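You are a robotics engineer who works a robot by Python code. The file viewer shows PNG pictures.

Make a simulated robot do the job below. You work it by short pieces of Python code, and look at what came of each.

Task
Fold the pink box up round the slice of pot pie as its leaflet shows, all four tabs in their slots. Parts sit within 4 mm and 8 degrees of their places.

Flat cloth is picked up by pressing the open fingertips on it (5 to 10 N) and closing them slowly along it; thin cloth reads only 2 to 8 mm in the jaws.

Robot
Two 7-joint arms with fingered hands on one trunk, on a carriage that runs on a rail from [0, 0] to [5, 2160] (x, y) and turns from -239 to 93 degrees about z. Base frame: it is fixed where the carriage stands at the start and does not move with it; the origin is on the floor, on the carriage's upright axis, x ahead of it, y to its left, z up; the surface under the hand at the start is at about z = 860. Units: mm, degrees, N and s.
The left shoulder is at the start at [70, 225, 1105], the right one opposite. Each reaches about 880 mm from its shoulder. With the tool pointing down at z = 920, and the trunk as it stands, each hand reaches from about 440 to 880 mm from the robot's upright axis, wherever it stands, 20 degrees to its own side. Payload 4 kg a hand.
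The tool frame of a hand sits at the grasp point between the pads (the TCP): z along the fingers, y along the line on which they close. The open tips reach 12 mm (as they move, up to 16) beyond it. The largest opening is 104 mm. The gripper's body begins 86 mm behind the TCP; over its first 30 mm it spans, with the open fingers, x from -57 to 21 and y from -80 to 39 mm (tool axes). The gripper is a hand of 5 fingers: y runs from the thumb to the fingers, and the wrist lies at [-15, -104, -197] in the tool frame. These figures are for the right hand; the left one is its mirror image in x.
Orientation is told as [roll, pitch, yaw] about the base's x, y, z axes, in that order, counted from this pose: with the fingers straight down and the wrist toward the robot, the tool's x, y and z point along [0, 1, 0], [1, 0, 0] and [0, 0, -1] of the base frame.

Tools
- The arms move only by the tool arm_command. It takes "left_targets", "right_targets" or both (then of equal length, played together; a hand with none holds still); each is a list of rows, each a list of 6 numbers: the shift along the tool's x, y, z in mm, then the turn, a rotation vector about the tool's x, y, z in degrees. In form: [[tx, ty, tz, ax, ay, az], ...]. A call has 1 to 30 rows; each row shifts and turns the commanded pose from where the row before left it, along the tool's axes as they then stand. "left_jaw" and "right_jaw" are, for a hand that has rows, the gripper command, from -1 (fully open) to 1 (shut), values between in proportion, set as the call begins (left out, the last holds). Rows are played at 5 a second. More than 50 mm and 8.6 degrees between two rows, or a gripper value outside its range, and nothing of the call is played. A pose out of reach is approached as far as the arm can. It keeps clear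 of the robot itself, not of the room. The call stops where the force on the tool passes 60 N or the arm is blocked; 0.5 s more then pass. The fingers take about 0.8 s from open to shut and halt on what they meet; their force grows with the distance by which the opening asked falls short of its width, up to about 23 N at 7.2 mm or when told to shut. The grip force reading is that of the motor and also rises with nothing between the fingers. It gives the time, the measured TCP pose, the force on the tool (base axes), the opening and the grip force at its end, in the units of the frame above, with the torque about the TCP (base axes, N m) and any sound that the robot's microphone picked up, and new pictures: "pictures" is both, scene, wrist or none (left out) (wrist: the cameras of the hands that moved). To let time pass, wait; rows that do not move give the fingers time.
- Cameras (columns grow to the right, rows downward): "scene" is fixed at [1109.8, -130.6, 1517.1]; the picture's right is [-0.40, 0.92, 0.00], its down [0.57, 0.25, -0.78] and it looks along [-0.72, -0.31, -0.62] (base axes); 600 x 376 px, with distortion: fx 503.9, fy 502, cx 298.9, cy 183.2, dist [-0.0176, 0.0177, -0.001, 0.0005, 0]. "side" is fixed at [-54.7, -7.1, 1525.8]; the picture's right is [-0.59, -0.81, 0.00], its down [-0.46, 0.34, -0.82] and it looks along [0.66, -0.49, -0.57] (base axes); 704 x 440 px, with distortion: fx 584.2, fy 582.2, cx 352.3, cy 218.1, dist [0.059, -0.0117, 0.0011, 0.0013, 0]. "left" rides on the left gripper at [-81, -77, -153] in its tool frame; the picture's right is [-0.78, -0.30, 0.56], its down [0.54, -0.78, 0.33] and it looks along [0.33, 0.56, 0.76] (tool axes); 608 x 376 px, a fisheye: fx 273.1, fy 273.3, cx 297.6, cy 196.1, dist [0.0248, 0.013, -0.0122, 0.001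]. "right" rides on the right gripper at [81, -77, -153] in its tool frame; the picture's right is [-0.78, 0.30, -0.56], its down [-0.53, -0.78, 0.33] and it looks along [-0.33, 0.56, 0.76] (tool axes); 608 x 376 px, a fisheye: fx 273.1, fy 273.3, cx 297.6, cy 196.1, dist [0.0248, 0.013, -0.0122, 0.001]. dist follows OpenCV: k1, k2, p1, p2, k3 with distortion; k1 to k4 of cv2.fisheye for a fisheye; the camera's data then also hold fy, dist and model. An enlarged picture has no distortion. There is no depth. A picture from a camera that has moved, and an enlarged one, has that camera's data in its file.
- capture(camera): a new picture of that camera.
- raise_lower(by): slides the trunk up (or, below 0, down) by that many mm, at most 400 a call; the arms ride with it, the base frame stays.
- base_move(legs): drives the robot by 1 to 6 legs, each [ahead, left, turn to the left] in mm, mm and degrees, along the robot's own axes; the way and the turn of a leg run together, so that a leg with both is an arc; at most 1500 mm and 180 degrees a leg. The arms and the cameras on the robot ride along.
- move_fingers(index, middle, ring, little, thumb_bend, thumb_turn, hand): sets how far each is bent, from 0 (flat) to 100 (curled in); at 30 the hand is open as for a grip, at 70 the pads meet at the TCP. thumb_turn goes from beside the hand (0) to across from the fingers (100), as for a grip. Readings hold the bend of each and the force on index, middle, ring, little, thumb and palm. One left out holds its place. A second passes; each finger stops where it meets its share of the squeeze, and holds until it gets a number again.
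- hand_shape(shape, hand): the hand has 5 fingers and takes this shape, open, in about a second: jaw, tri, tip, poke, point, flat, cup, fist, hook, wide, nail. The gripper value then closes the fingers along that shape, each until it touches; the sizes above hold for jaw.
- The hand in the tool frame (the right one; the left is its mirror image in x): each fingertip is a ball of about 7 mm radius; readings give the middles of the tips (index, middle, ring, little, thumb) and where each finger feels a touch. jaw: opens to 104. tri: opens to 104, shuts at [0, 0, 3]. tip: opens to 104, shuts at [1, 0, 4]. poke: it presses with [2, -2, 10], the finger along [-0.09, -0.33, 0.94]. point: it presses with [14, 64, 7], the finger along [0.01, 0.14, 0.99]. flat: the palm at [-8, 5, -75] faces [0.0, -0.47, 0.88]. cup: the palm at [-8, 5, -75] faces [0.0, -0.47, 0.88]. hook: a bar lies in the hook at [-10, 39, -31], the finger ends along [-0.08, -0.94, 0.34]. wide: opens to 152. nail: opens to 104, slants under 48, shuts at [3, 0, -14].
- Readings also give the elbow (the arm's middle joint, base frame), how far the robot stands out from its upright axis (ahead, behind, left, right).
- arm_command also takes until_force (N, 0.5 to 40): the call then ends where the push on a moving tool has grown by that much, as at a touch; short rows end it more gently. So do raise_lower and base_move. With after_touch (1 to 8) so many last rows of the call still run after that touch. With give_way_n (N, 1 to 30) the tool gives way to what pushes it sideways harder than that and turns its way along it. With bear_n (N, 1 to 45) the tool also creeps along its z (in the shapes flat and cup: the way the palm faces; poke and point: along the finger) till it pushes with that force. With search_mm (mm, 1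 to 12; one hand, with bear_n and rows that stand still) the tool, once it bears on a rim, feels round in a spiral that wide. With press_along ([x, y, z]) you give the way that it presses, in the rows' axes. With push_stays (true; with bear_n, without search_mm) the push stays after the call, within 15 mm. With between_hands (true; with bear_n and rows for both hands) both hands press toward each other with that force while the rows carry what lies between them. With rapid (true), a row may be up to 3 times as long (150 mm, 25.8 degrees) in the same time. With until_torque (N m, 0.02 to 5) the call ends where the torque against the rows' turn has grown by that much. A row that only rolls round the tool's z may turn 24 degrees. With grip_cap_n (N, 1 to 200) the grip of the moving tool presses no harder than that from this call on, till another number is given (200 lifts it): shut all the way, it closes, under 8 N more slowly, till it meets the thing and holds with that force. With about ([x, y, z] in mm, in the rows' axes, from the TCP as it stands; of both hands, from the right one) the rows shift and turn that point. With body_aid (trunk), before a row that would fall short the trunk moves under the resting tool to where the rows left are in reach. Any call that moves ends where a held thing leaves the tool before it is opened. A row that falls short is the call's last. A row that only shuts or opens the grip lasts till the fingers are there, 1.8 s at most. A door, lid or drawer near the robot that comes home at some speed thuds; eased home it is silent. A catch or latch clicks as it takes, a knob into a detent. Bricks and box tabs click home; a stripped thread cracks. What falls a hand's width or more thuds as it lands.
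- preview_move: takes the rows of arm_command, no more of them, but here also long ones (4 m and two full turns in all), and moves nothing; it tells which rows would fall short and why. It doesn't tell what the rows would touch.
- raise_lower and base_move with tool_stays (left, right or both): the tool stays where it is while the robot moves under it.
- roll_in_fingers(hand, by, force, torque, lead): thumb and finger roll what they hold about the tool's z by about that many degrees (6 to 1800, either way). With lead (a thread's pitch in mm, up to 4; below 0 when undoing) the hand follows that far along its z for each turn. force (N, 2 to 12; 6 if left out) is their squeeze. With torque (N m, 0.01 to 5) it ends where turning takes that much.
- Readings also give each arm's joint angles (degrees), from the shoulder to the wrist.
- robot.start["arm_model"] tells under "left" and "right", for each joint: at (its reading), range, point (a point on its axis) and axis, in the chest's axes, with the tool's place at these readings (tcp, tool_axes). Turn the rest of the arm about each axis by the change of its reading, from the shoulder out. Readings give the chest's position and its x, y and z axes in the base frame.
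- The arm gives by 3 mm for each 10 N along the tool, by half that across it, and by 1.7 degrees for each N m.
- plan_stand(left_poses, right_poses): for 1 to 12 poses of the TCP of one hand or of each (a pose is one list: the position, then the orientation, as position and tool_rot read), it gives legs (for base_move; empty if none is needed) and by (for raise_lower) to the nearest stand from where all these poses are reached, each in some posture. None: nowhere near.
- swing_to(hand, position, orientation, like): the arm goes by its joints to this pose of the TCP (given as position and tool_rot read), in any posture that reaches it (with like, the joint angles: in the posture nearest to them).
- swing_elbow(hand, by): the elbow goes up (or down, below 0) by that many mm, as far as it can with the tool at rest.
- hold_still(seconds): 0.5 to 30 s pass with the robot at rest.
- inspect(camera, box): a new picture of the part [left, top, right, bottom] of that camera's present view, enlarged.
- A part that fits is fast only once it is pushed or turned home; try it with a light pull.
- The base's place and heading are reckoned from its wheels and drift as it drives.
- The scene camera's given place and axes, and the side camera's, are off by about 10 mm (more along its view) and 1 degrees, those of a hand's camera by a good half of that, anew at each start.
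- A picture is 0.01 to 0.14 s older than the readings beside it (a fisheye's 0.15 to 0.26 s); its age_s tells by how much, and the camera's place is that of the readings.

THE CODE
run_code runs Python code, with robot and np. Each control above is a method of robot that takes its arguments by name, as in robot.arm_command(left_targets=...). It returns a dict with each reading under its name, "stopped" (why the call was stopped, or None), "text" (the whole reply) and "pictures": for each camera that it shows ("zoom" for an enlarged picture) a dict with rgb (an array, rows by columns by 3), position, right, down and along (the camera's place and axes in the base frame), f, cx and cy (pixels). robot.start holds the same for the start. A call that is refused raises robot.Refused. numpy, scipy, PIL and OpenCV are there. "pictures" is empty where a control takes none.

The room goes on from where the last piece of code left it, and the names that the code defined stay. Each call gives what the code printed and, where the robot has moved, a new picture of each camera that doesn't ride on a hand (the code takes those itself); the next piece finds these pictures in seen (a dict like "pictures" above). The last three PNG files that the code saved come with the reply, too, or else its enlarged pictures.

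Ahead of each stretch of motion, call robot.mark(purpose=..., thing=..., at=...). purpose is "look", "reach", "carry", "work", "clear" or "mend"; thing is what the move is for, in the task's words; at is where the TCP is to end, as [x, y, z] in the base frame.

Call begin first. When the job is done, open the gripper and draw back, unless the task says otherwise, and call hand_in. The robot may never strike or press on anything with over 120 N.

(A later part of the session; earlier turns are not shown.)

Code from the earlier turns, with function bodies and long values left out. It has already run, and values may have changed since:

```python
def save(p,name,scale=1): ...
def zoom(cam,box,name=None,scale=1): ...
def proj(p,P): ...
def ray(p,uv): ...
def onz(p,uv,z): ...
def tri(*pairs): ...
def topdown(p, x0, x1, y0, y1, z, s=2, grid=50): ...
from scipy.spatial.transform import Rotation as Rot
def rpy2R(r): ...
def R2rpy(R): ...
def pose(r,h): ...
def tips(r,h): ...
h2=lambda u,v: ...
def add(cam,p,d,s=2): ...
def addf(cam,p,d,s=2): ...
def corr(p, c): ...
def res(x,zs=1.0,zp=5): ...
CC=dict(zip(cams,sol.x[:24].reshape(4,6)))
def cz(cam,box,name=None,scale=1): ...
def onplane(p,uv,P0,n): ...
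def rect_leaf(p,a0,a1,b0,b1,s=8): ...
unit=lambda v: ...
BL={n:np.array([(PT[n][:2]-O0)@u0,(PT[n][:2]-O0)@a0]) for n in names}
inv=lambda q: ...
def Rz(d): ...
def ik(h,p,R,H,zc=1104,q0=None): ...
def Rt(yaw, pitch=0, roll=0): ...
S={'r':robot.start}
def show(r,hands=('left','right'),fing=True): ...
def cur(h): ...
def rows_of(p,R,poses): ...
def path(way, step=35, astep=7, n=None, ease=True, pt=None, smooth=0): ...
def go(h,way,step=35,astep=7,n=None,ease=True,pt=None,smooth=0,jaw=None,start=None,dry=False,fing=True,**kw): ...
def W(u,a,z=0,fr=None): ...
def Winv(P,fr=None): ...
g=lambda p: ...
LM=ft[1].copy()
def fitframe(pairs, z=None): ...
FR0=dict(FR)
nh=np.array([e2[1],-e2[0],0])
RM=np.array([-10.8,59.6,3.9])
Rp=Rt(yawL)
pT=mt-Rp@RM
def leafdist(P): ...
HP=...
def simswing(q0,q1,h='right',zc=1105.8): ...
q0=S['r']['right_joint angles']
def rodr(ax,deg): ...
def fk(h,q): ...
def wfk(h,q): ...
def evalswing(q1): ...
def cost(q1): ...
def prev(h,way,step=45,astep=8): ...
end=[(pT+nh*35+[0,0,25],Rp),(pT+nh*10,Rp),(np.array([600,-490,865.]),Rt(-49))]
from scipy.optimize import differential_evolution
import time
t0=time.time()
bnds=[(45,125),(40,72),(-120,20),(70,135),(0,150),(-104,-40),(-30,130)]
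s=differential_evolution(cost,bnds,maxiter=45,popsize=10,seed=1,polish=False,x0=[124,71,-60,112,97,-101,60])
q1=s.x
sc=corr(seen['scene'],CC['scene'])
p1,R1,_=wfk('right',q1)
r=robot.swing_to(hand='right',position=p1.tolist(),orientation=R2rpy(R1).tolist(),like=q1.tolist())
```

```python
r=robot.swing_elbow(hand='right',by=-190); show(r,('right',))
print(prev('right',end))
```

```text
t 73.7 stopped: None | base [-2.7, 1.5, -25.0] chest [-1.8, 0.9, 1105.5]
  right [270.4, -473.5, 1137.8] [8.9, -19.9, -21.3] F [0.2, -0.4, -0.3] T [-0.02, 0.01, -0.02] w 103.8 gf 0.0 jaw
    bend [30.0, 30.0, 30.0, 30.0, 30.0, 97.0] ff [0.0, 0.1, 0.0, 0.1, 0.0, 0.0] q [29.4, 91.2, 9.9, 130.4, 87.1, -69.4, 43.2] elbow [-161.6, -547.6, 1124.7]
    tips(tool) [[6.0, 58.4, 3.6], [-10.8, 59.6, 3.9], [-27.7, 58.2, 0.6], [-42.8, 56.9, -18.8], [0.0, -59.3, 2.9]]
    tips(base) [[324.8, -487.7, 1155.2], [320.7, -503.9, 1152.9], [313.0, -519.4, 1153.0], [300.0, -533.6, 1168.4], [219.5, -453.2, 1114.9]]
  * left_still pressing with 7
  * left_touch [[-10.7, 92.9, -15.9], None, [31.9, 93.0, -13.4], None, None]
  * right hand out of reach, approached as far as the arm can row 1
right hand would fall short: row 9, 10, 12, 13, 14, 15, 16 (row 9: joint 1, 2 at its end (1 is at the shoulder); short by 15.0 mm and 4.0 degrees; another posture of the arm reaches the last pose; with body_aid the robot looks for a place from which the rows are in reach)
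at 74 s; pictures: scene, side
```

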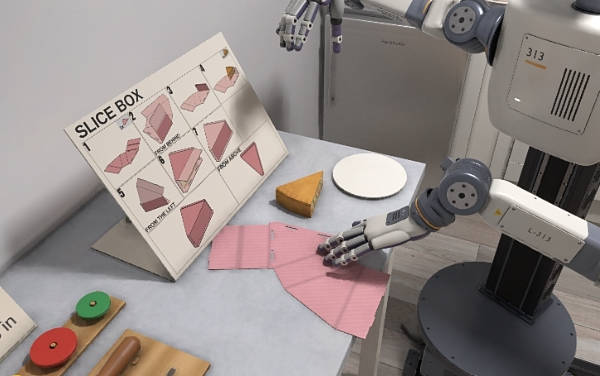

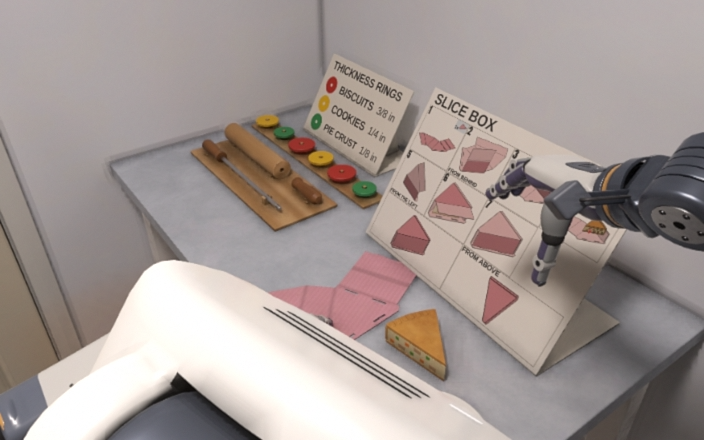

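```python
for via,Rv in (([280,-470,1040],Rt(-21,-15)),([300,-470,1000],Rt(-21,-15)),([280,-470,980],Rt(-21,-20,9)),([330,-460,980],Rt(-25,-20)),([300,-450,960],Rt(-21,-20)),([400,-470,980],Rt(-30,-20))):
    print(via,prev('right',[(np.array(via,float),Rv)]+end)[:150])
```

```text
[280, -470, 1040] every row is in reach
[300, -470, 1000] every row is in reach
[280, -470, 980] every row is in reach
[330, -460, 980] every row is in reach
[300, -450, 960] every row is in reach
[400, -470, 980] right hand would fall short: row 12, 13, 14, 15, 16, 17, 18, 19, 20 (row 12: joint 1, 2 at its end (1 is at the shoulder); short by 7.0 mm and 4.0 deg
at 76 s; pictures: scene, side
```

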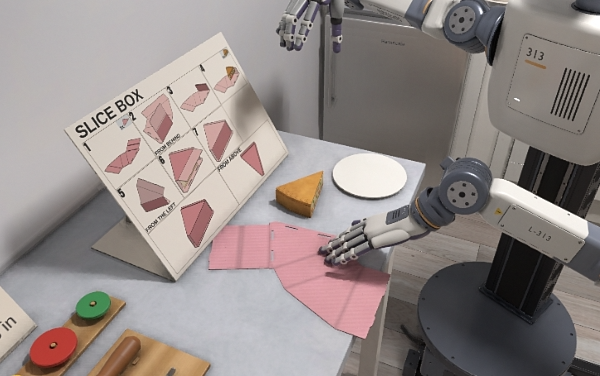

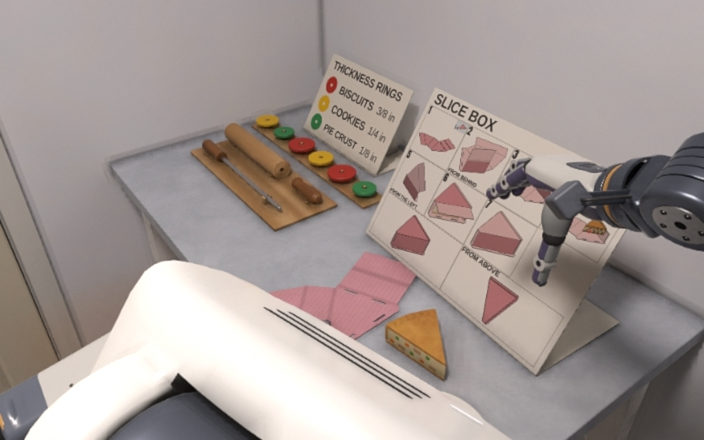

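```python
way=[(np.array([285,-470,1010.]),Rt(-21,-15,3)),(pT+nh*40+[-10,0,25],Rt(-85)),(pT+nh*10,Rp)]
ps=path([cur('right')]+way,step=36,smooth=1)
print([int(leafdist(p+HP@R.T).min()) for p,R in ps])
pv=go('right',way,step=36,smooth=1,dry=True)
assert 'every row' in pv['text']
robot.mark(purpose='mend',thing='leaflet',at=(pT+nh*10).round().tolist())
r=go('right',way,step=36,smooth=1); show(r,('left',))
```

```text
[151, 139, 124, 110, 99, 90, 84, 77, 71, 65, 61, 57, 54, 47, 33, 17]
16 every row is in reach
right fingertips at the last pose, as now bent (base frame): [[499.0, -574.0, 931.0], [482.0, -574.0, 930.0], [465.0, -573.0, 934.0], [450.0, -571.0, 953.0], [499.0, -457.0, 931.0]]
t 81.9 stopped: None | base [-2.7, 1.5, -25.0] chest [-0.6, 0.8, 1104.3]
  right [495.2, -517.5, 933.2] [-0.1, -0.3, -93.1] F [0.4, -0.3, 0.0] T [-0.04, 0.02, -0.02] w 103.8 gf 0.0 jaw
    bend [30.0, 30.0, 30.0, 30.0, 30.0, 97.0] ff [0.0, 0.0, 0.0, 0.0, 0.0, 0.1] q [84.8, 29.7, -76.5, 75.0, 46.0, -111.0, 102.5] elbow [182.8, -499.8, 1081.7]
    tips(tool) [[6.0, 58.4, 3.6], [-10.8, 59.6, 3.9], [-27.7, 58.2, 0.6], [-42.8, 56.9, -18.8], [0.0, -59.3, 2.9]]
    tips(base) [[498.0, -576.2, 929.9], [481.2, -576.4, 929.6], [464.4, -574.1, 933.0], [449.4, -571.9, 952.4], [498.4, -458.3, 930.0]]
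  * left_still pressing with 7
  * left_touch [[-11.1, 92.6, -16.6], [10.6, 106.8, -14.4], None, None, None]
  * right joints allow a turn about the tool's z of [60.0, -170.0]
t 81.9 stopped: None | base [-2.7, 1.5, -25.0] chest [-0.6, 0.8, 1104.3]
  left [478.0, -259.1, 846.2] [4.4, -0.8, -80.0] F [-1.6, 0.4, 6.4] T [-0.68, -0.13, -0.03] w 38.5 gf 3.3 fingers
    bend [4.0, 0.0, 0.0, 0.0, 70.0, 0.0] ff [3.3, 3.3, 0.0, 0.0, 0.0, 0.1] q [63.5, 22.7, -67.7, 100.9, 54.0, -69.1, 14.4] elbow [471.2, 157.1, 966.9]
    tips(tool) [[-10.2, 92.9, -20.8], [10.8, 105.6, -18.7], [33.3, 98.7, -26.1], [54.9, 75.4, -34.8], [-39.7, 57.5, -47.4]]
    tips(base) [[482.5, -352.3, 867.5], [505.5, -361.2, 867.1], [525.8, -350.5, 876.2], [542.3, -323.8, 886.2], [445.3, -322.6, 891.2]]
  * left_still pressing with 7
  * left_touch [[-11.1, 92.6, -16.6], [10.6, 106.8, -14.4], None, None, None]
  * right joints allow a turn about the tool's z of [60.0, -170.0]
at 82 s; pictures: scene, side
```

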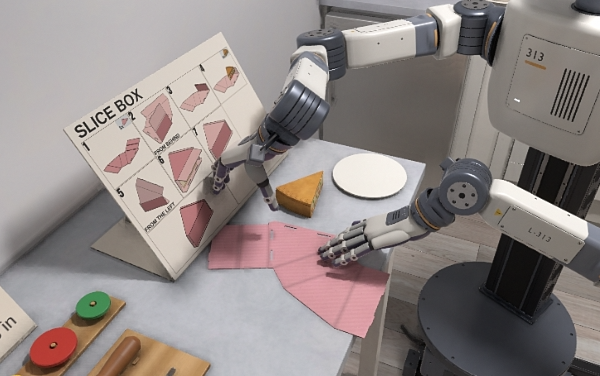

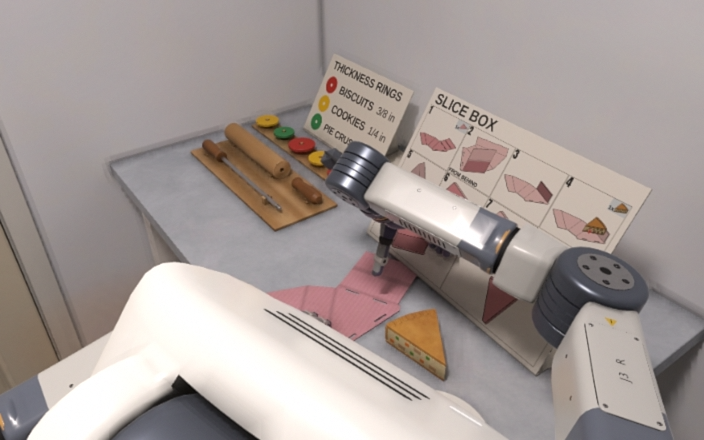

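```python
tgt=pT-nh*27
robot.mark(purpose='mend',thing='leaflet',at=tgt.round().tolist())
r=go('right',[(tgt,Rp)],step=5,ease=False,until_force=10); show(r,('left',))
A1=cz('scene',[130,195,350,345],'a.png',2)
```

```text
t 84.5 stopped: stopped in row 8 (right hand): the force on the tool changed by as much as was asked; the commanded pose now lies on the row's line, as far along as the tool got | base [-2.7, 1.5, -25.0] chest [-0.0, 1.5, 1103.6]
  right [498.0, -544.0, 937.8] [0.1, 0.2, -92.8] F [0.3, 8.0, 1.3] T [-0.1, 0.01, -0.01] w 102.4 gf 0.1 jaw
    bend [30.0, 30.0, 29.0, 30.0, 30.0, 97.0] ff [4.4, 2.9, 0.4, 0.1, 0.1, 0.1] q [85.1, 30.6, -75.8, 71.1, 45.3, -108.1, 98.3] elbow [178.9, -503.1, 1085.5]
    tips(tool) [[6.0, 58.4, 3.6], [-10.8, 59.6, 3.9], [-26.3, 60.5, 0.4], [-42.8, 56.9, -18.8], [0.0, -59.3, 2.9]]
    tips(base) [[501.1, -602.6, 934.0], [484.3, -603.0, 933.7], [468.8, -603.1, 937.1], [452.4, -598.8, 956.3], [500.9, -484.8, 935.1]]
  * left_still pressing with 7
  * left_touch [[-10.7, 94.2, -16.4], [10.1, 106.5, -14.0], None, None, None]
  * right_touch [[9.5, 64.5, 7.1], [-10.0, 66.1, 5.7], [-22.6, 65.9, 6.7], None, None]
  * right joints allow a turn about the tool's z of [50.0, -160.0]
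  * stopped in row 8 (right hand) the force on the tool changed by as much as was asked; the commanded pose now lies on the row's line, as far along as the tool got
t 84.5 stopped: stopped in row 8 (right hand): the force on the tool changed by as much as was asked; the commanded pose now lies on the row's line, as far along as the tool got | base [-2.7, 1.5, -25.0] chest [-0.0, 1.5, 1103.6]
  left [476.8, -259.6, 845.0] [4.3, -1.1, -80.3] F [-1.1, -2.3, 7.4] T [-0.65, -0.16, -0.15] w 39.4 gf 3.4 fingers
    bend [2.0, 0.0, 0.0, 0.0, 70.0, 0.0] ff [3.1, 4.2, 0.0, 0.0, 0.1, 0.0] q [63.3, 22.7, -67.7, 100.9, 53.9, -68.8, 14.3] elbow [470.0, 155.2, 967.0]
    tips(tool) [[-11.4, 94.0, -20.7], [10.5, 105.4, -20.2], [33.3, 98.7, -26.1], [54.9, 75.4, -34.8], [-39.7, 57.5, -47.4]]
    tips(base) [[479.8, -354.0, 866.6], [503.3, -361.6, 867.9], [524.1, -351.1, 875.4], [540.8, -324.4, 885.3], [443.8, -322.7, 890.4]]
  * left_still pressing with 7
  * left_touch [[-10.7, 94.2, -16.4], [10.1, 106.5, -14.0], None, None, None]
  * right_touch [[9.5, 64.5, 7.1], [-10.0, 66.1, 5.7], [-22.6, 65.9, 6.7], None, None]
  * right joints allow a turn about the tool's z of [50.0, -160.0]
  * stopped in row 8 (right hand) the force on the tool changed by as much as was asked; the commanded pose now lies on the row's line, as far along as the tool got
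at 85 s; pictures: scene, side, a.png
```

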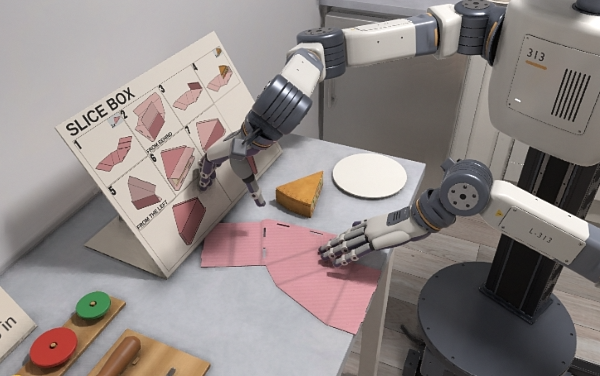

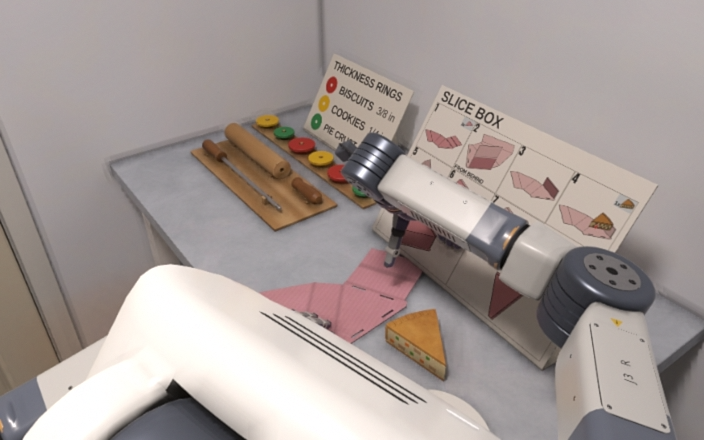

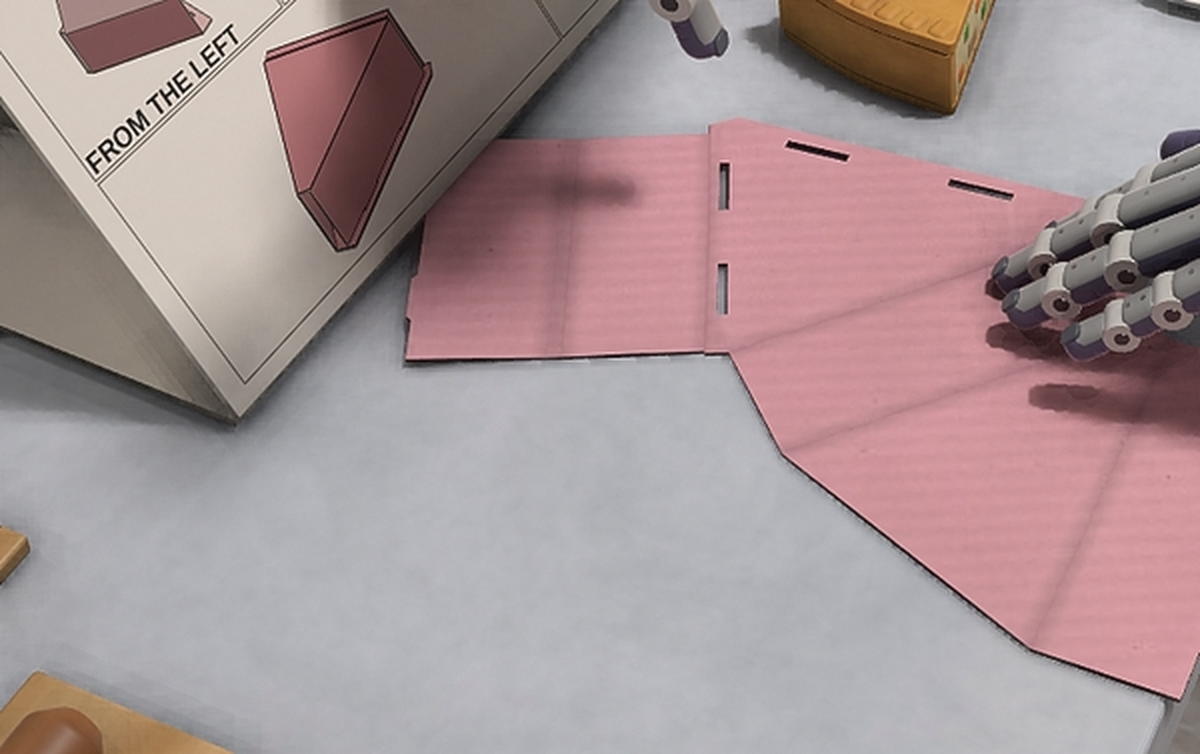

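```python
RC=corr(robot.capture(camera='right')['pictures']['right'],CC['right']); save(RC,'a.png',2)
A2=cz('scene',[150,215,250,285],'b.png',2)
uv=proj(RC,[[535,-575,863]])[0]; print(uv)
A3=cz('right',[int(uv[0]-60),int(uv[1]-60),int(uv[0]+60),int(uv[1]+60)],'c.png',2)
```

```text
[227.91 211.57]
at 85 s; pictures: a.png, b.png, c.png
```

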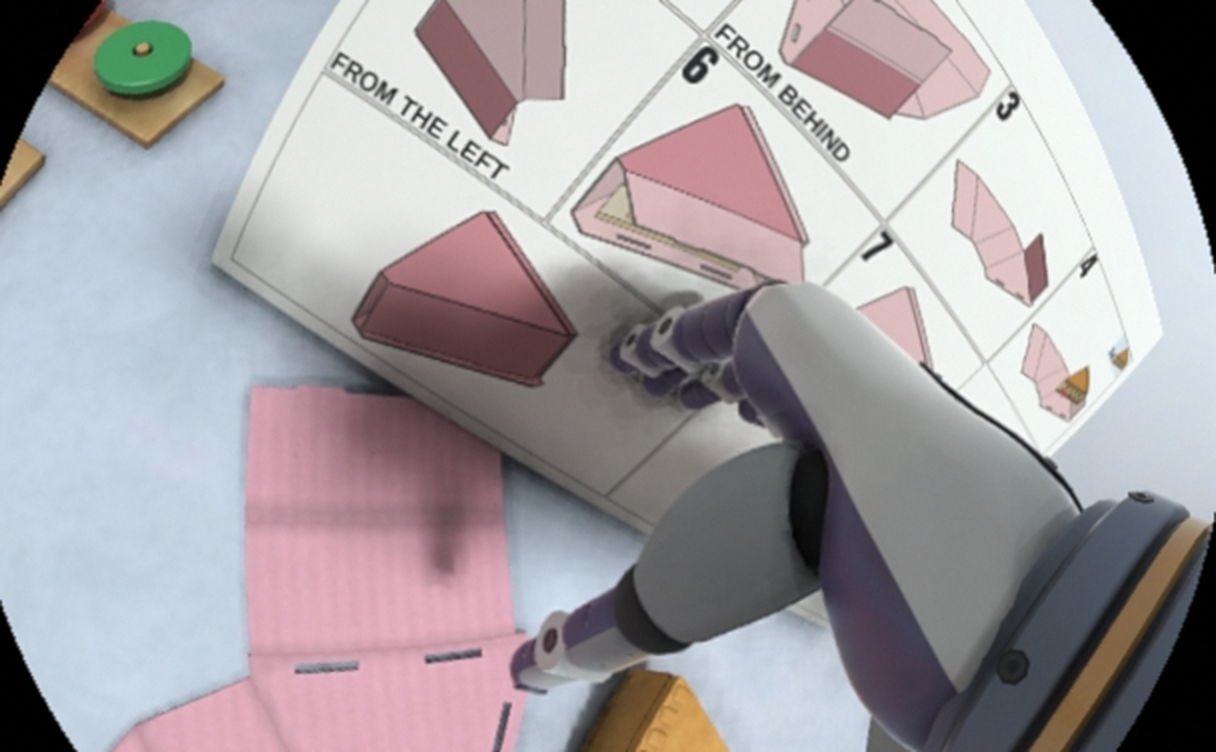

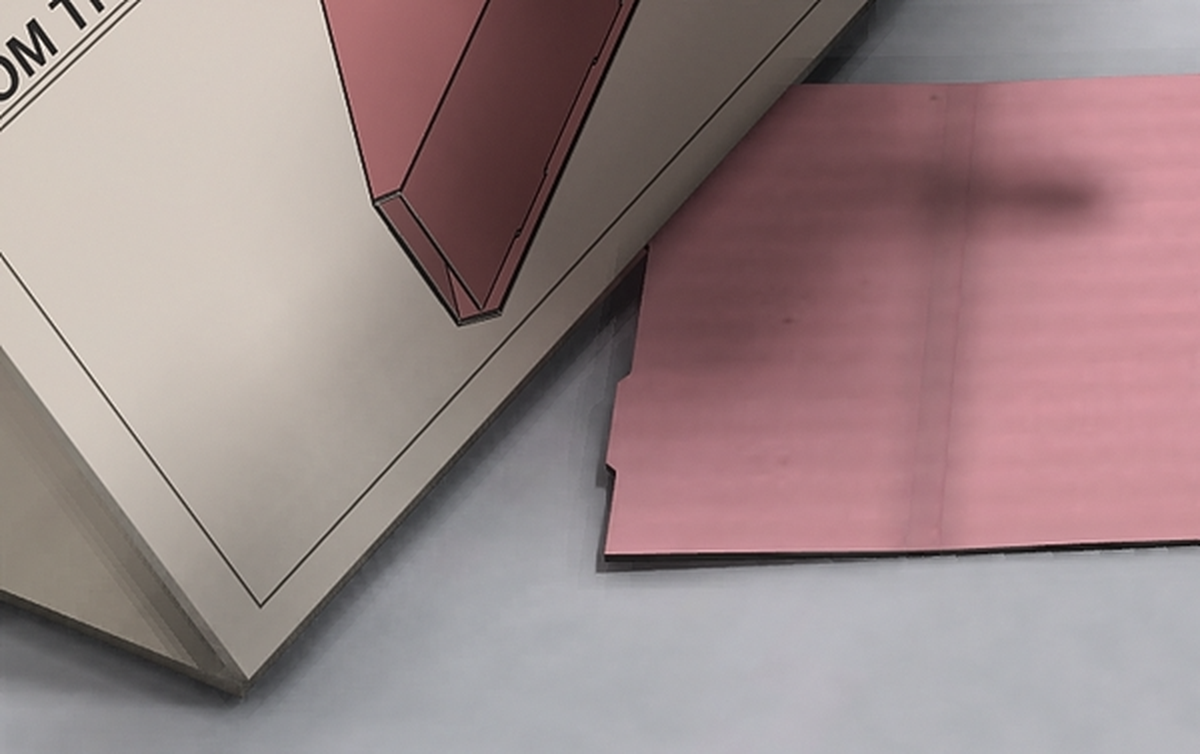

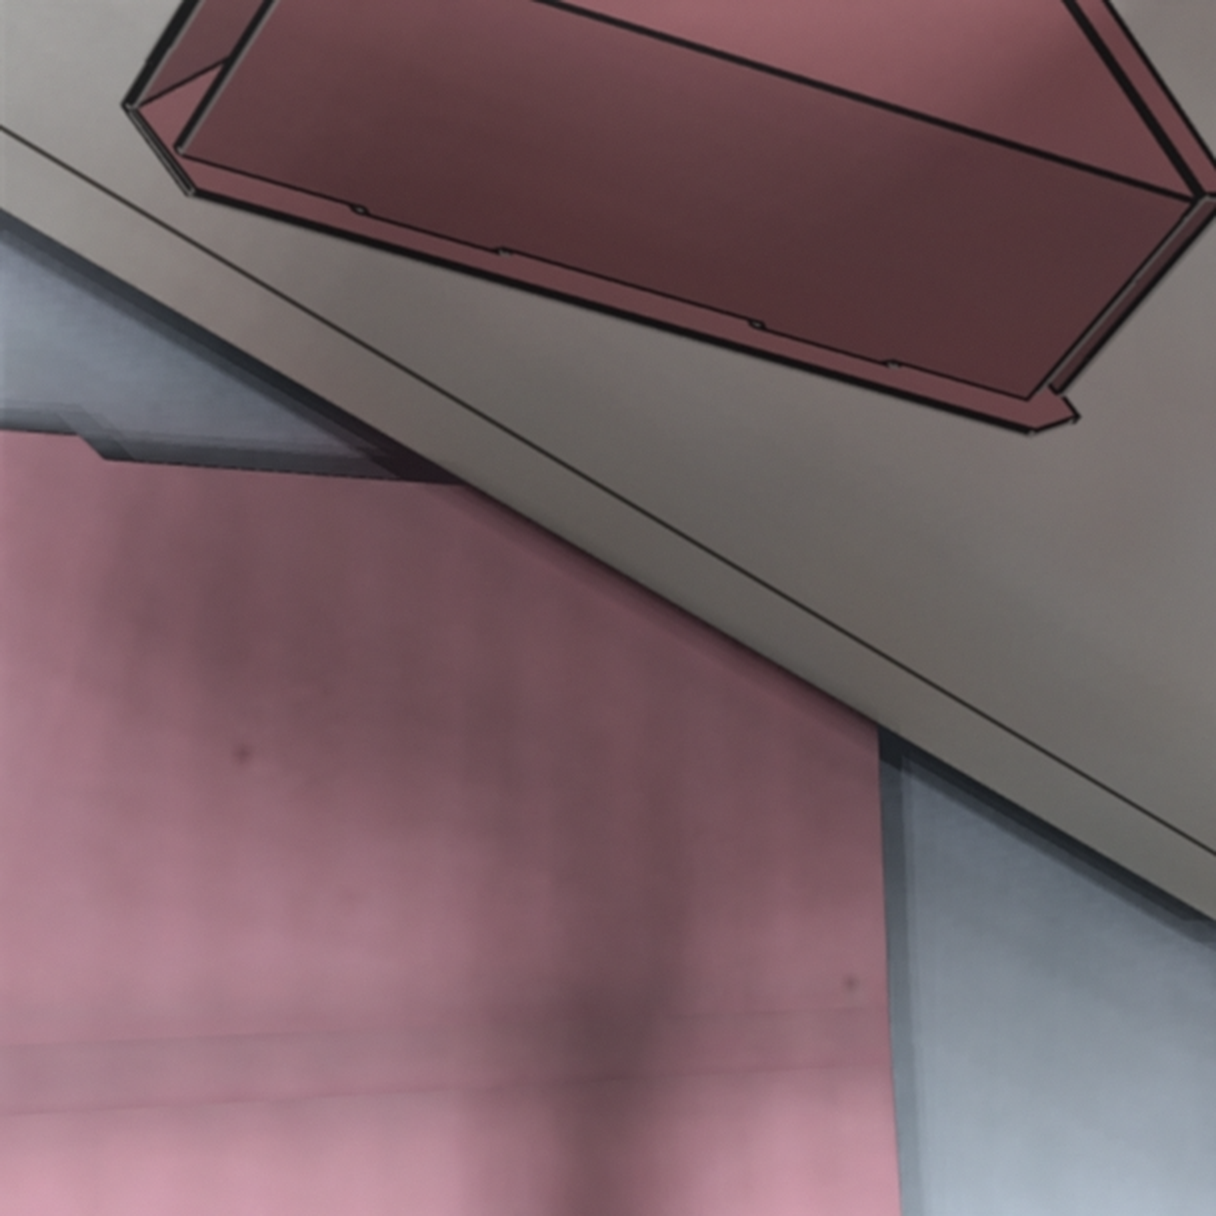

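```python
FR=fitframe({k:onz(A1,h2(*uv),863.1) for k,uv in dict(B2=(730,353),B4=(738,118),W1=(783,453),L1=(1031,650),F1=(1180,698),S1=(722.5,289),S2=(724.5,186),S3=(817.5,151),S4=(981,189.5)).items()})
print('moved from start',FR['O']-FR0['O'],FR['ang']-FR0['ang'])
print('A1 flat',W(*BL['A1'],863.1),'tri',tri((A2,h2(606,553)),(RC,h2(252,387))))
LS3=cz('scene',[40,20,300,290],'a.png',2)
print('leaf corner',tri((A2,h2(248,681)),(RC,h2(212,262))))
print('fingers in blank frame',[Winv(t).round(1) for t in tips(S['r'],'left')[:3]], 'corner',W(-55,-103.5))
print('wall foot',onz(LS3,h2(100,655),861),onz(LS3,h2(300,485),861))
```

```text
frame [ 526.21 -474.35] 26.24 res [1.4 1.  0.6 0.9 0.3 0.4 0.7 1.2 0.3]
moved from start [-9.34  4.33] 0.5611659884549915
A1 flat [ 621.05 -543.01  863.1 ] tri (array([ 619.52, -544.  ,  862.27]), [0.8, 0.8])
leaf corner (array([ 666.22, -580.72,  863.78]), [0.7, 0.7])
fingers in blank frame [array([ 11.6, 128.4, 866.6]), array([ 29.3, 111.3, 867.9]), array([ 52.7, 111.5, 875.4])] corner [ 522.65 -591.5     0.  ]
wall foot [ 720.61 -854.85  861.  ] [ 532.88 -856.01  861.  ]
at 85 s; pictures: a.png
```

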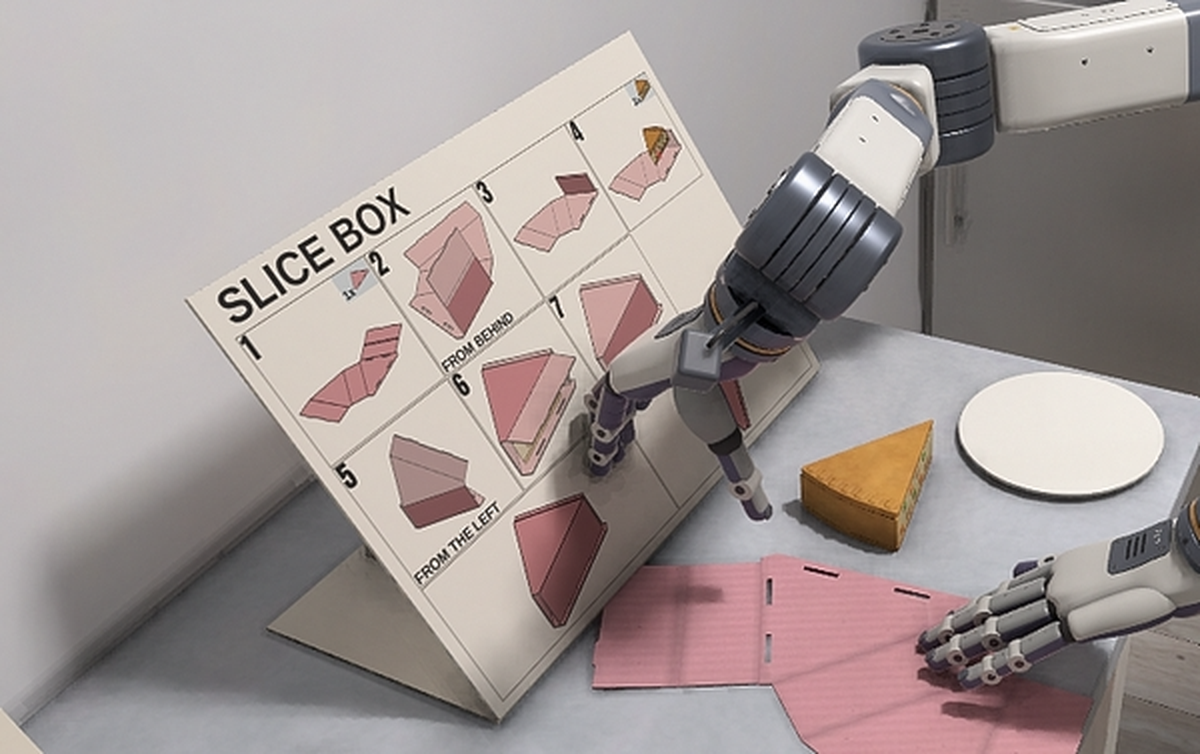

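```python
def go2(wl,wr,n,ptl=None,ptr=None,smooth=0,ease=True,dry=False,fing=True,**kw):
    a={}
    for h,w,pt in (('left',wl,ptl),('right',wr,ptr)):
        p,R=cur(h); a[h+'_targets']=rows_of(p,R,path([(p,R)]+list(w),n=n,ease=ease,pt=pt,smooth=smooth))
    if dry:
        r=robot.preview_move(**a); print(r['text']); return r
    r=robot.arm_command(**a,**kw); show(r,fing=fing); return r
def press(h,n,rows=4,stay=True,fing=True):
    p,R=cur(h); r=robot.arm_command(**{h+'_targets':[[0]*6]*rows},bear_n=n,press_along=(R.T@[0,0,-1]).tolist(),push_stays=stay); show(r,(h,),fing); return r
bl2=np.array([666.2,-582.5,865]); br2=np.array([253,-561,865.]); e2=unit(br2-bl2); nh=np.array([e2[1],-e2[0],0])
pl_,Rl_=cur('left'); m=pl_+Rl_@LM
Rpin=Rt(-80,-3,4.5); m2=W(10,76,869.5)
wl=[(m+[0,0,9]-Rl_@LM,Rl_),(m2+[0,0,7]-Rpin@LM,Rpin),(m2-Rpin@LM,Rpin)]
pr_,Rr_=cur('right')
foot=bl2+e2*(bl2[0]-513)/abs(e2[0]); mt=foot-nh*(19*np.tan(np.radians(29.4))-8.5)+[0,0,19]; pT=mt-Rp@RM
wr=[(pr_+nh*7,Rp),(pT+nh*5,Rp)]
pv=go2(wl,wr,8,dry=True); assert 'every row' in pv['text']
robot.mark(purpose='mend',thing='pink box blank',at=wl[-1][0].round().tolist())
r=go2(wl,wr,8,fing=False)
r=press('left',20,rows=8)
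```

```text
every row is in reach
left fingertips at the last pose, as now bent (base frame): [[481.0, -394.0, 861.0], [505.0, -402.0, 861.0], [524.0, -389.0, 866.0], [541.0, -362.0, 877.0], [443.0, -362.0, 882.0]]
right fingertips at the last pose, as now bent (base frame): [[528.0, -576.0, 881.0], [511.0, -576.0, 880.0], [495.0, -577.0, 884.0], [479.0, -572.0, 903.0], [529.0, -458.0, 882.0]]
t 86.9 stopped: None | base [-2.7, 1.5, -25.0] chest [-0.3, 0.1, 1105.5]
  left [476.2, -301.1, 842.2] [4.7, -2.4, -79.9] F [1.7, -1.1, 6.3] T [-0.58, -0.16, 0.04] w 41.5 gf 2.8 fingers
  right [525.3, -518.3, 885.2] [0.1, 0.1, -93.2] F [0.2, 0.7, -0.4] T [-0.02, -0.01, -0.01] w 98.8 gf 0.1 jaw
  * left_touch [None, [10.5, 106.3, -14.6], None, None, None]
  * left joints allow a turn about the tool's z of [120.0, -130.0]
  * right joints allow a turn about the tool's z of [40.0, -160.0]
t 89.1 stopped: None | base [-2.7, 1.5, -25.0] chest [-2.5, 0.6, 1103.6]
  left [474.5, -302.3, 836.3] [4.4, -5.2, -79.9] F [0.1, -0.5, 17.5] T [-1.76, -0.27, -0.07] w 39.3 gf 9.1 fingers
    bend [1.0, 0.0, 0.0, 0.0, 70.0, 0.0] ff [10.0, 7.9, 0.0, 0.0, 0.0, 0.0] q [61.8, 17.7, -68.3, 95.7, 49.1, -63.9, 15.0] elbow [460.5, 130.8, 958.4]
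    tips(tool) [[-10.4, 95.7, -23.7], [11.8, 106.5, -19.3], [33.3, 98.7, -26.1], [54.9, 75.4, -34.8], [-39.7, 57.5, -47.4]]
    tips(base) [[478.9, -396.2, 867.7], [502.9, -403.1, 866.0], [522.0, -391.0, 873.7], [538.3, -363.6, 881.9], [441.3, -362.3, 885.5]]
  * left_mean force [0.34, 0.5, 14.78]
  * left_still pressing with 20
  * left_touch [[-11.0, 95.6, -19.0], [11.5, 106.7, -15.9], None, None, None]
  * right_mean force [0.01, 0.18, -0.11]
  * left joints allow a turn about the tool's z of [120.0, -90.0]
at 89 s; pictures: scene, side
```

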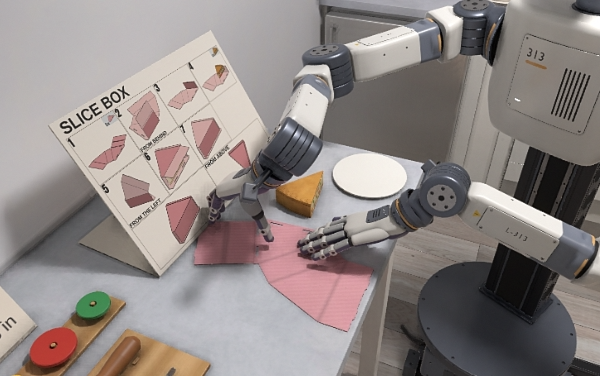

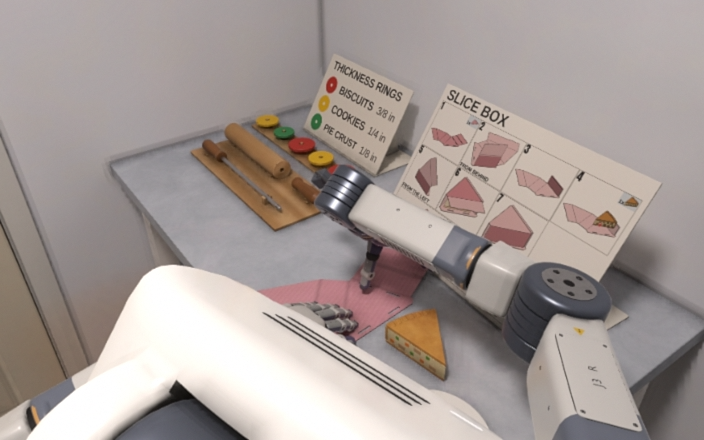

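```python
A1=cz('scene',[130,195,350,345],'a.png',2)
RC=corr(robot.capture(camera='right')['pictures']['right'],CC['right']); save(RC,'b.png',2)
r=robot.hold_still(seconds=0.5); show(r)
```

```text
t 93.0 stopped: None | base [-2.7, 1.5, -25.0] chest [-2.7, 0.5, 1103.5]
  left [474.7, -302.7, 833.7] [4.6, -5.5, -79.8] F [-1.7, -1.5, 19.9] T [-1.87, -0.33, -0.12] w 39.8 gf 9.7 fingers
    bend [0.0, 0.0, 0.0, 0.0, 70.0, 0.0] ff [10.7, 8.3, 0.0, 0.1, 0.0, 0.1] q [61.5, 17.8, -68.3, 95.8, 48.8, -63.5, 15.0] elbow [458.2, 132.3, 952.6]
    tips(tool) [[-10.0, 95.4, -25.0], [12.0, 107.9, -21.9], [33.3, 98.7, -26.1], [54.9, 75.4, -34.8], [-39.7, 57.5, -47.4]]
    tips(base) [[479.3, -396.0, 866.9], [503.4, -404.4, 866.7], [522.2, -391.2, 871.7], [538.4, -363.7, 879.8], [441.4, -362.6, 883.1]]
  right [524.9, -516.9, 885.8] [0.2, 0.0, -93.2] F [0.1, -0.3, 0.1] T [0.02, 0.03, 0.01] w 98.8 gf 0.1 jaw
    bend [30.0, 30.0, 30.0, 30.0, 30.0, 97.0] ff [0.1, 0.1, 0.1, 0.0, 0.0, 0.1] q [80.8, 24.3, -76.8, 65.5, 42.3, -104.8, 101.9] elbow [203.7, -476.0, 1058.9]
    tips(tool) [[5.9, 59.2, 3.5], [-10.8, 59.6, 3.9], [-27.1, 59.6, 0.3], [-42.8, 56.9, -18.8], [0.0, -59.3, 2.9]]
    tips(base) [[527.5, -576.3, 882.3], [510.8, -575.8, 881.9], [494.5, -574.9, 885.4], [478.9, -571.3, 904.5], [528.2, -457.7, 882.9]]
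  * left_mean force [-0.25, -0.17, 18.83]
  * left_still pressing with 20
  * left_touch [[-9.3, 95.9, -20.0], [11.9, 106.7, -16.6], None, None, None]
  * right_mean force [0.18, 0.51, -0.09]
at 93 s; pictures: scene, side, a.png, b.png
```

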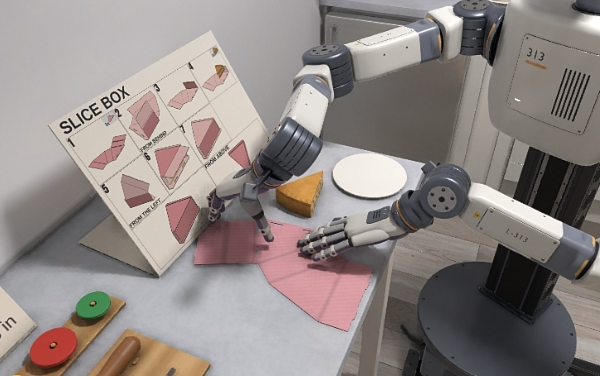

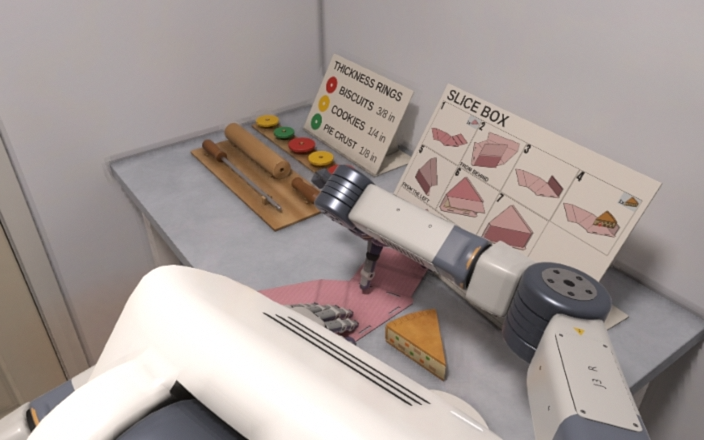

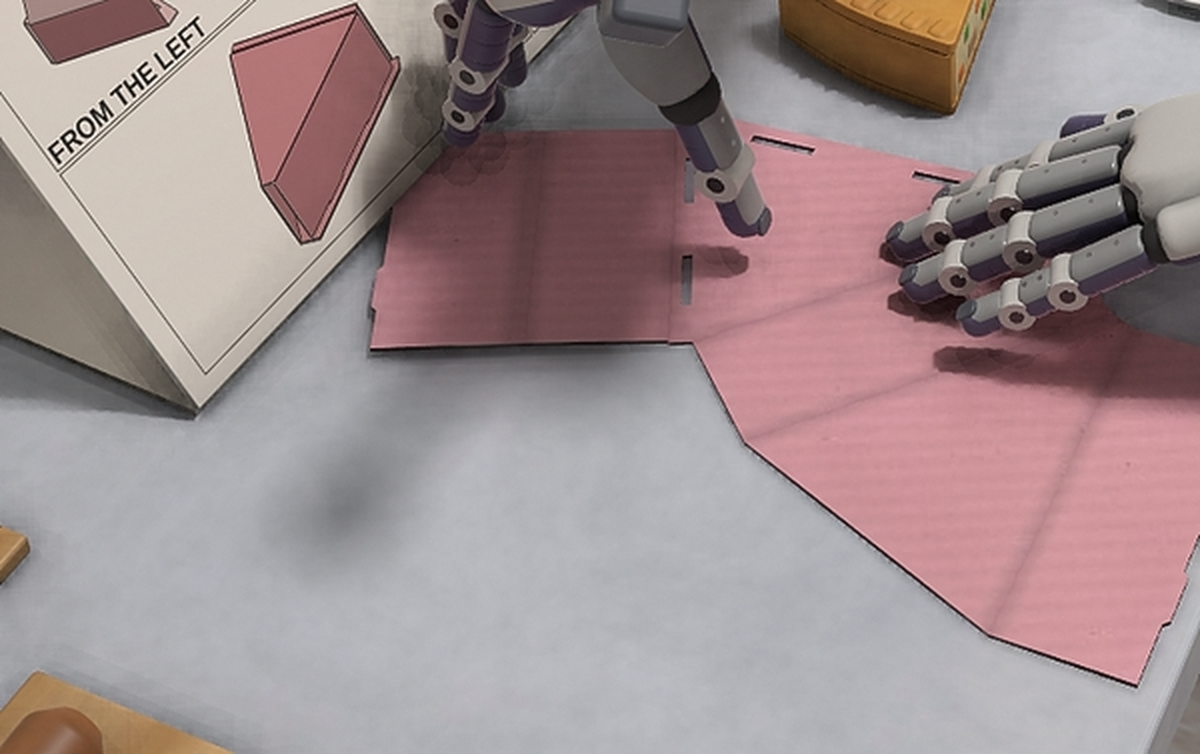

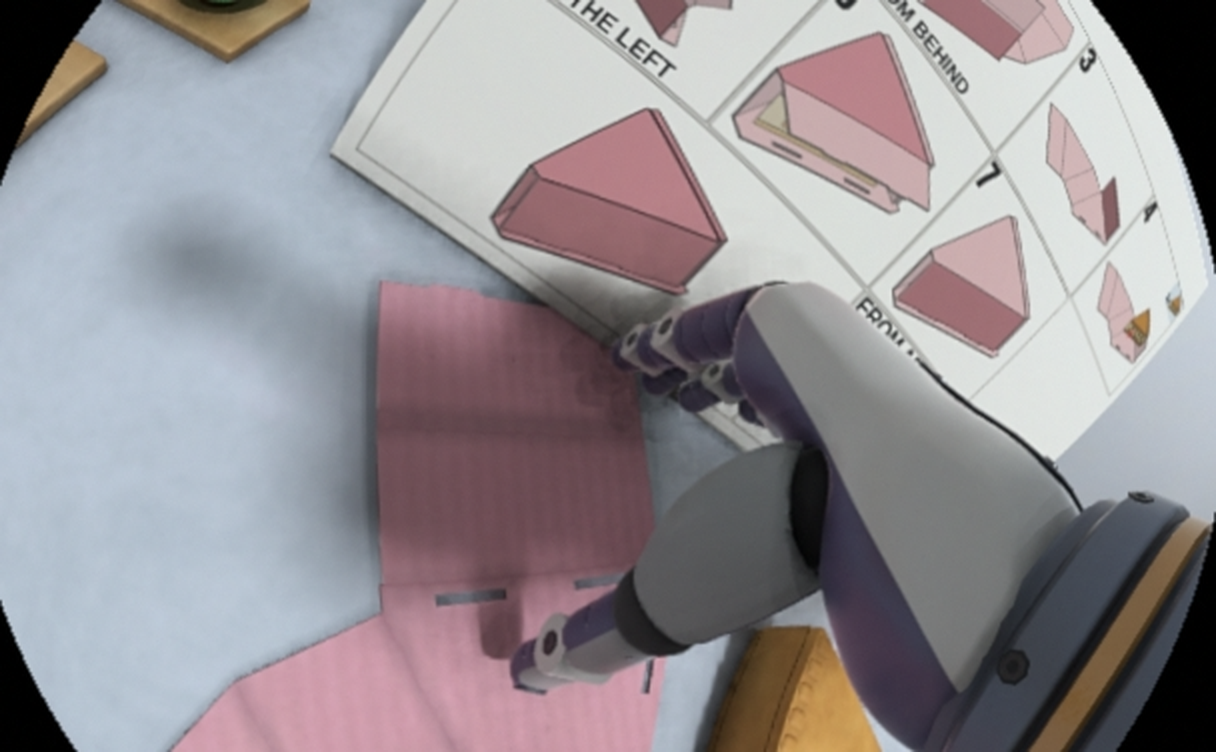

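```python
FR=fitframe({k:onz(A1,h2(*uv),863.1) for k,uv in dict(A1=(371,347),B2=(693,344),W1=(745,442),L1=(990,635),F1=(1137,683),S1=(686.5,280),S3=(783,145)).items()})
print('leaf corner',onz(A1,h2(200,408),865),'flap corner',W(-55,-103.5))
p,R=cur('right'); tgt=p-nh*25
robot.mark(purpose='mend',thing='leaflet',at=tgt.round().tolist())
r=go('right',[(tgt,R)],step=4,ease=False,until_force=20); show(r,('left',))
A1=cz('scene',[130,195,350,345],'a.png',2)
```

```text
frame [ 527.1 -488.1] 26.26 res [2.  1.7 0.5 0.6 0.6 0.6 0.4]
leaf corner [ 668.3  -594.89  865.  ] flap corner [ 523.57 -605.25    0.  ]
t 94.9 stopped: None | base [-2.7, 1.6, -25.0] chest [-2.1, 3.0, 1103.6]
  right [525.9, -535.9, 888.4] [0.3, -0.2, -93.3] F [-0.3, 9.6, 4.1] T [-0.18, -0.01, -0.15] w 100.6 gf 0.1 jaw
    bend [33.0, 33.0, 32.0, 30.0, 30.0, 97.0] ff [5.9, 3.3, 1.8, 0.0, 0.0, 0.0] q [81.1, 25.0, -76.5, 62.8, 41.7, -102.8, 99.2] elbow [197.1, -476.3, 1059.8]
    tips(tool) [[6.0, 54.5, 3.0], [-10.8, 55.3, 4.9], [-27.7, 57.1, 0.8], [-42.8, 56.9, -18.8], [-0.5, -59.9, 1.9]]
    tips(base) [[528.8, -590.7, 885.6], [512.0, -590.5, 883.6], [495.0, -591.3, 887.7], [479.8, -590.2, 907.2], [528.9, -476.1, 886.3]]
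  * left_still pressing with 20
  * left_touch [[-13.7, 99.0, -25.7], [9.9, 111.9, -22.6], None, None, None]
  * right_touch [[7.9, 60.1, 8.7], [-9.0, 62.4, 7.0], [-24.9, 61.7, 6.8], None, None]
  * right joints allow a turn about the tool's z of [40.0, -150.0]
t 94.9 stopped: None | base [-2.7, 1.6, -25.0] chest [-2.1, 3.0, 1103.6]
  left [475.8, -300.0, 829.0] [4.3, -4.9, -79.7] F [0.9, 0.0, 16.3] T [-1.67, -0.13, 0.13] w 39.4 gf 8.5 fingers
    bend [0.0, 0.0, 0.0, 0.0, 70.0, 0.0] ff [10.9, 5.8, 0.0, 0.0, 0.1, 0.0] q [61.3, 17.6, -68.6, 95.1, 48.8, -63.4, 14.9] elbow [458.9, 129.0, 952.3]
    tips(tool) [[-12.9, 99.8, -30.1], [10.2, 112.7, -27.6], [32.5, 102.2, -29.3], [54.9, 75.4, -34.8], [-39.7, 57.5, -47.4]]
    tips(base) [[478.3, -398.1, 866.5], [503.4, -406.7, 866.8], [523.2, -392.1, 869.3], [539.9, -361.3, 874.1], [442.9, -360.4, 878.0]]
  * left_still pressing with 20
  * left_touch [[-13.7, 99.0, -25.7], [9.9, 111.9, -22.6], None, None, None]
  * right_touch [[7.9, 60.1, 8.7], [-9.0, 62.4, 7.0], [-24.9, 61.7, 6.8], None, None]
  * right joints allow a turn about the tool's z of [40.0, -150.0]
at 95 s; pictures: scene, side, a.png
```

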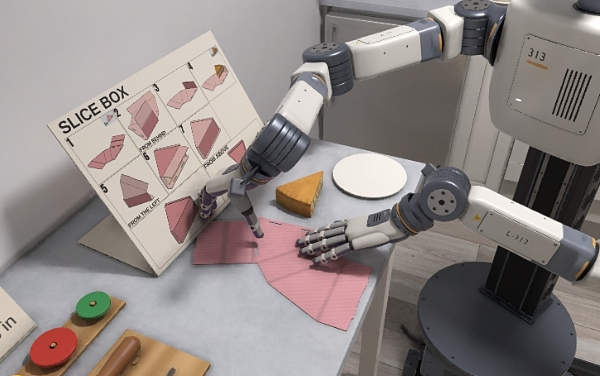

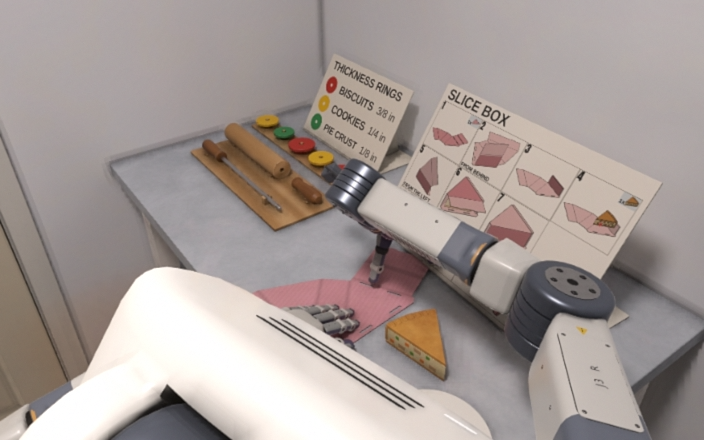

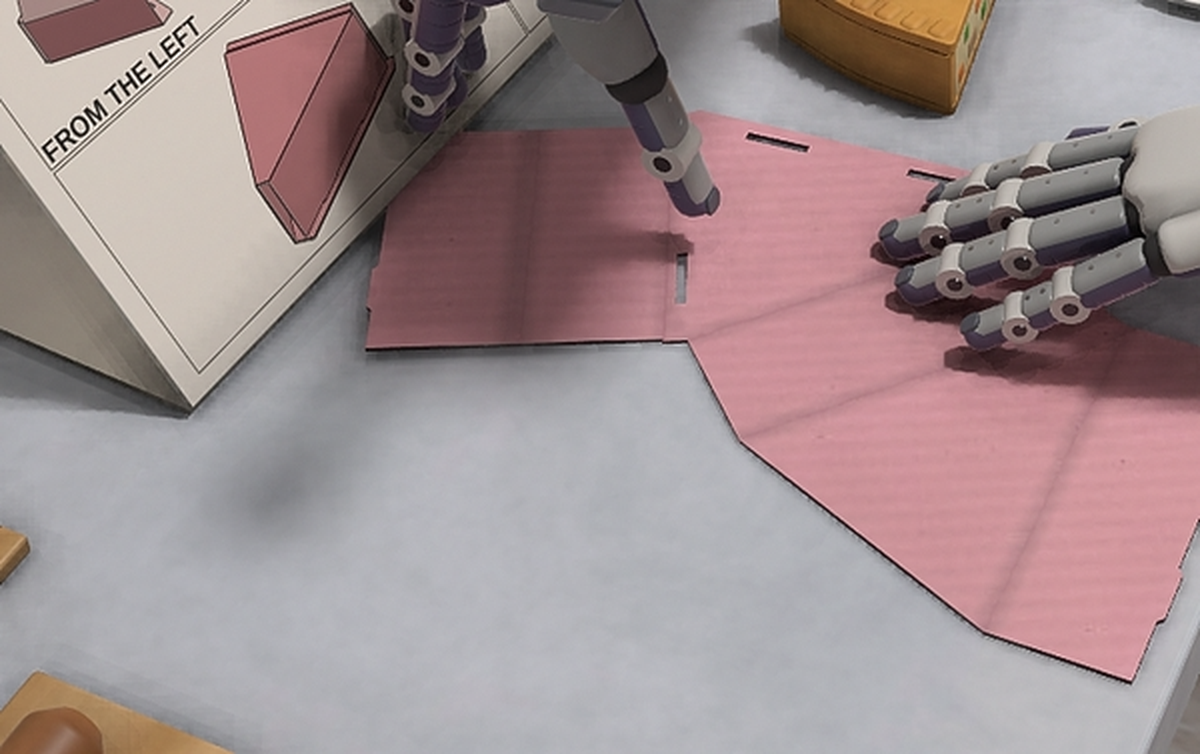

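```python
import re,json
RCMD={'left':Rpin.copy(),'right':cur('right')[1]}
def cmd(h,fitR=False):
    t=robot.preview_move(**{h+'_targets':[[0]*6]})['text']
    B=np.array(json.loads(re.search(r'\(base frame\): (\[\[.*?\]\])',t).group(1))); A=np.array(S['r'][h+'_fingertips'])
    Rk=Rot.align_vectors(B-B.mean(0),A-A.mean(0))[0].as_matrix()
    R=Rk if fitR else RCMD[h]
    p=(B-A@R.T).mean(0)
    print('  cmd',h,p.round(1),R2rpy(R).round(1),'fit',R2rpy(Rk).round(1),'minus measured',(p-cur(h)[0]).round(1))
    return p,R
r=press('left',6,rows=6)
cmd('left'); cmd('right');
```

```text
t 96.7 stopped: None | base [-2.7, 1.5, -25.0] chest [-1.0, 3.3, 1103.1]
  left [474.3, -302.9, 837.0] [4.3, -3.9, -79.6] F [0.3, -5.2, 12.6] T [-1.07, -0.2, 0.04] w 38.5 gf 5.7 fingers
    bend [0.0, 0.0, 0.0, 0.0, 70.0, 0.0] ff [5.3, 6.9, 0.0, 0.0, 0.1, 0.0] q [62.5, 16.8, -68.3, 94.7, 49.7, -65.4, 15.0] elbow [459.8, 121.2, 955.9]
    tips(tool) [[-13.0, 97.0, -24.2], [10.3, 109.3, -21.6], [32.9, 102.9, -31.1], [54.9, 75.4, -34.8], [-39.7, 57.5, -47.4]]
    tips(base) [[477.0, -399.2, 866.7], [502.2, -407.1, 866.7], [522.4, -396.1, 877.4], [538.7, -364.9, 880.9], [441.7, -364.1, 885.1]]
  * left_mean force [1.69, -4.78, 12.3]
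  * left_still pressing with 6
  * left_touch [[-11.1, 96.3, -19.7], [10.6, 109.1, -17.8], None, None, None]
  * right_mean force [-1.11, 13.67, 4.92]
  * right_touch [[6.9, 64.2, 7.5], [-10.0, 64.9, 6.1], [-24.9, 65.4, 6.5], None, None]
  * left joints allow a turn about the tool's z of [120.0, -150.0]
  cmd left [ 476.3 -300.3  823.6] [  4.5  -3.  -80. ] fit [  4.6  -2.1 -79.9] minus measured [  2.    2.6 -13.4]
  cmd right [ 523.9 -542.4  884. ] [  0.3  -0.2 -93.3] fit [  0.6  -0.3 -92.6] minus measured [-2.4 -7.  -4.3]
at 97 s; pictures: scene, side
```

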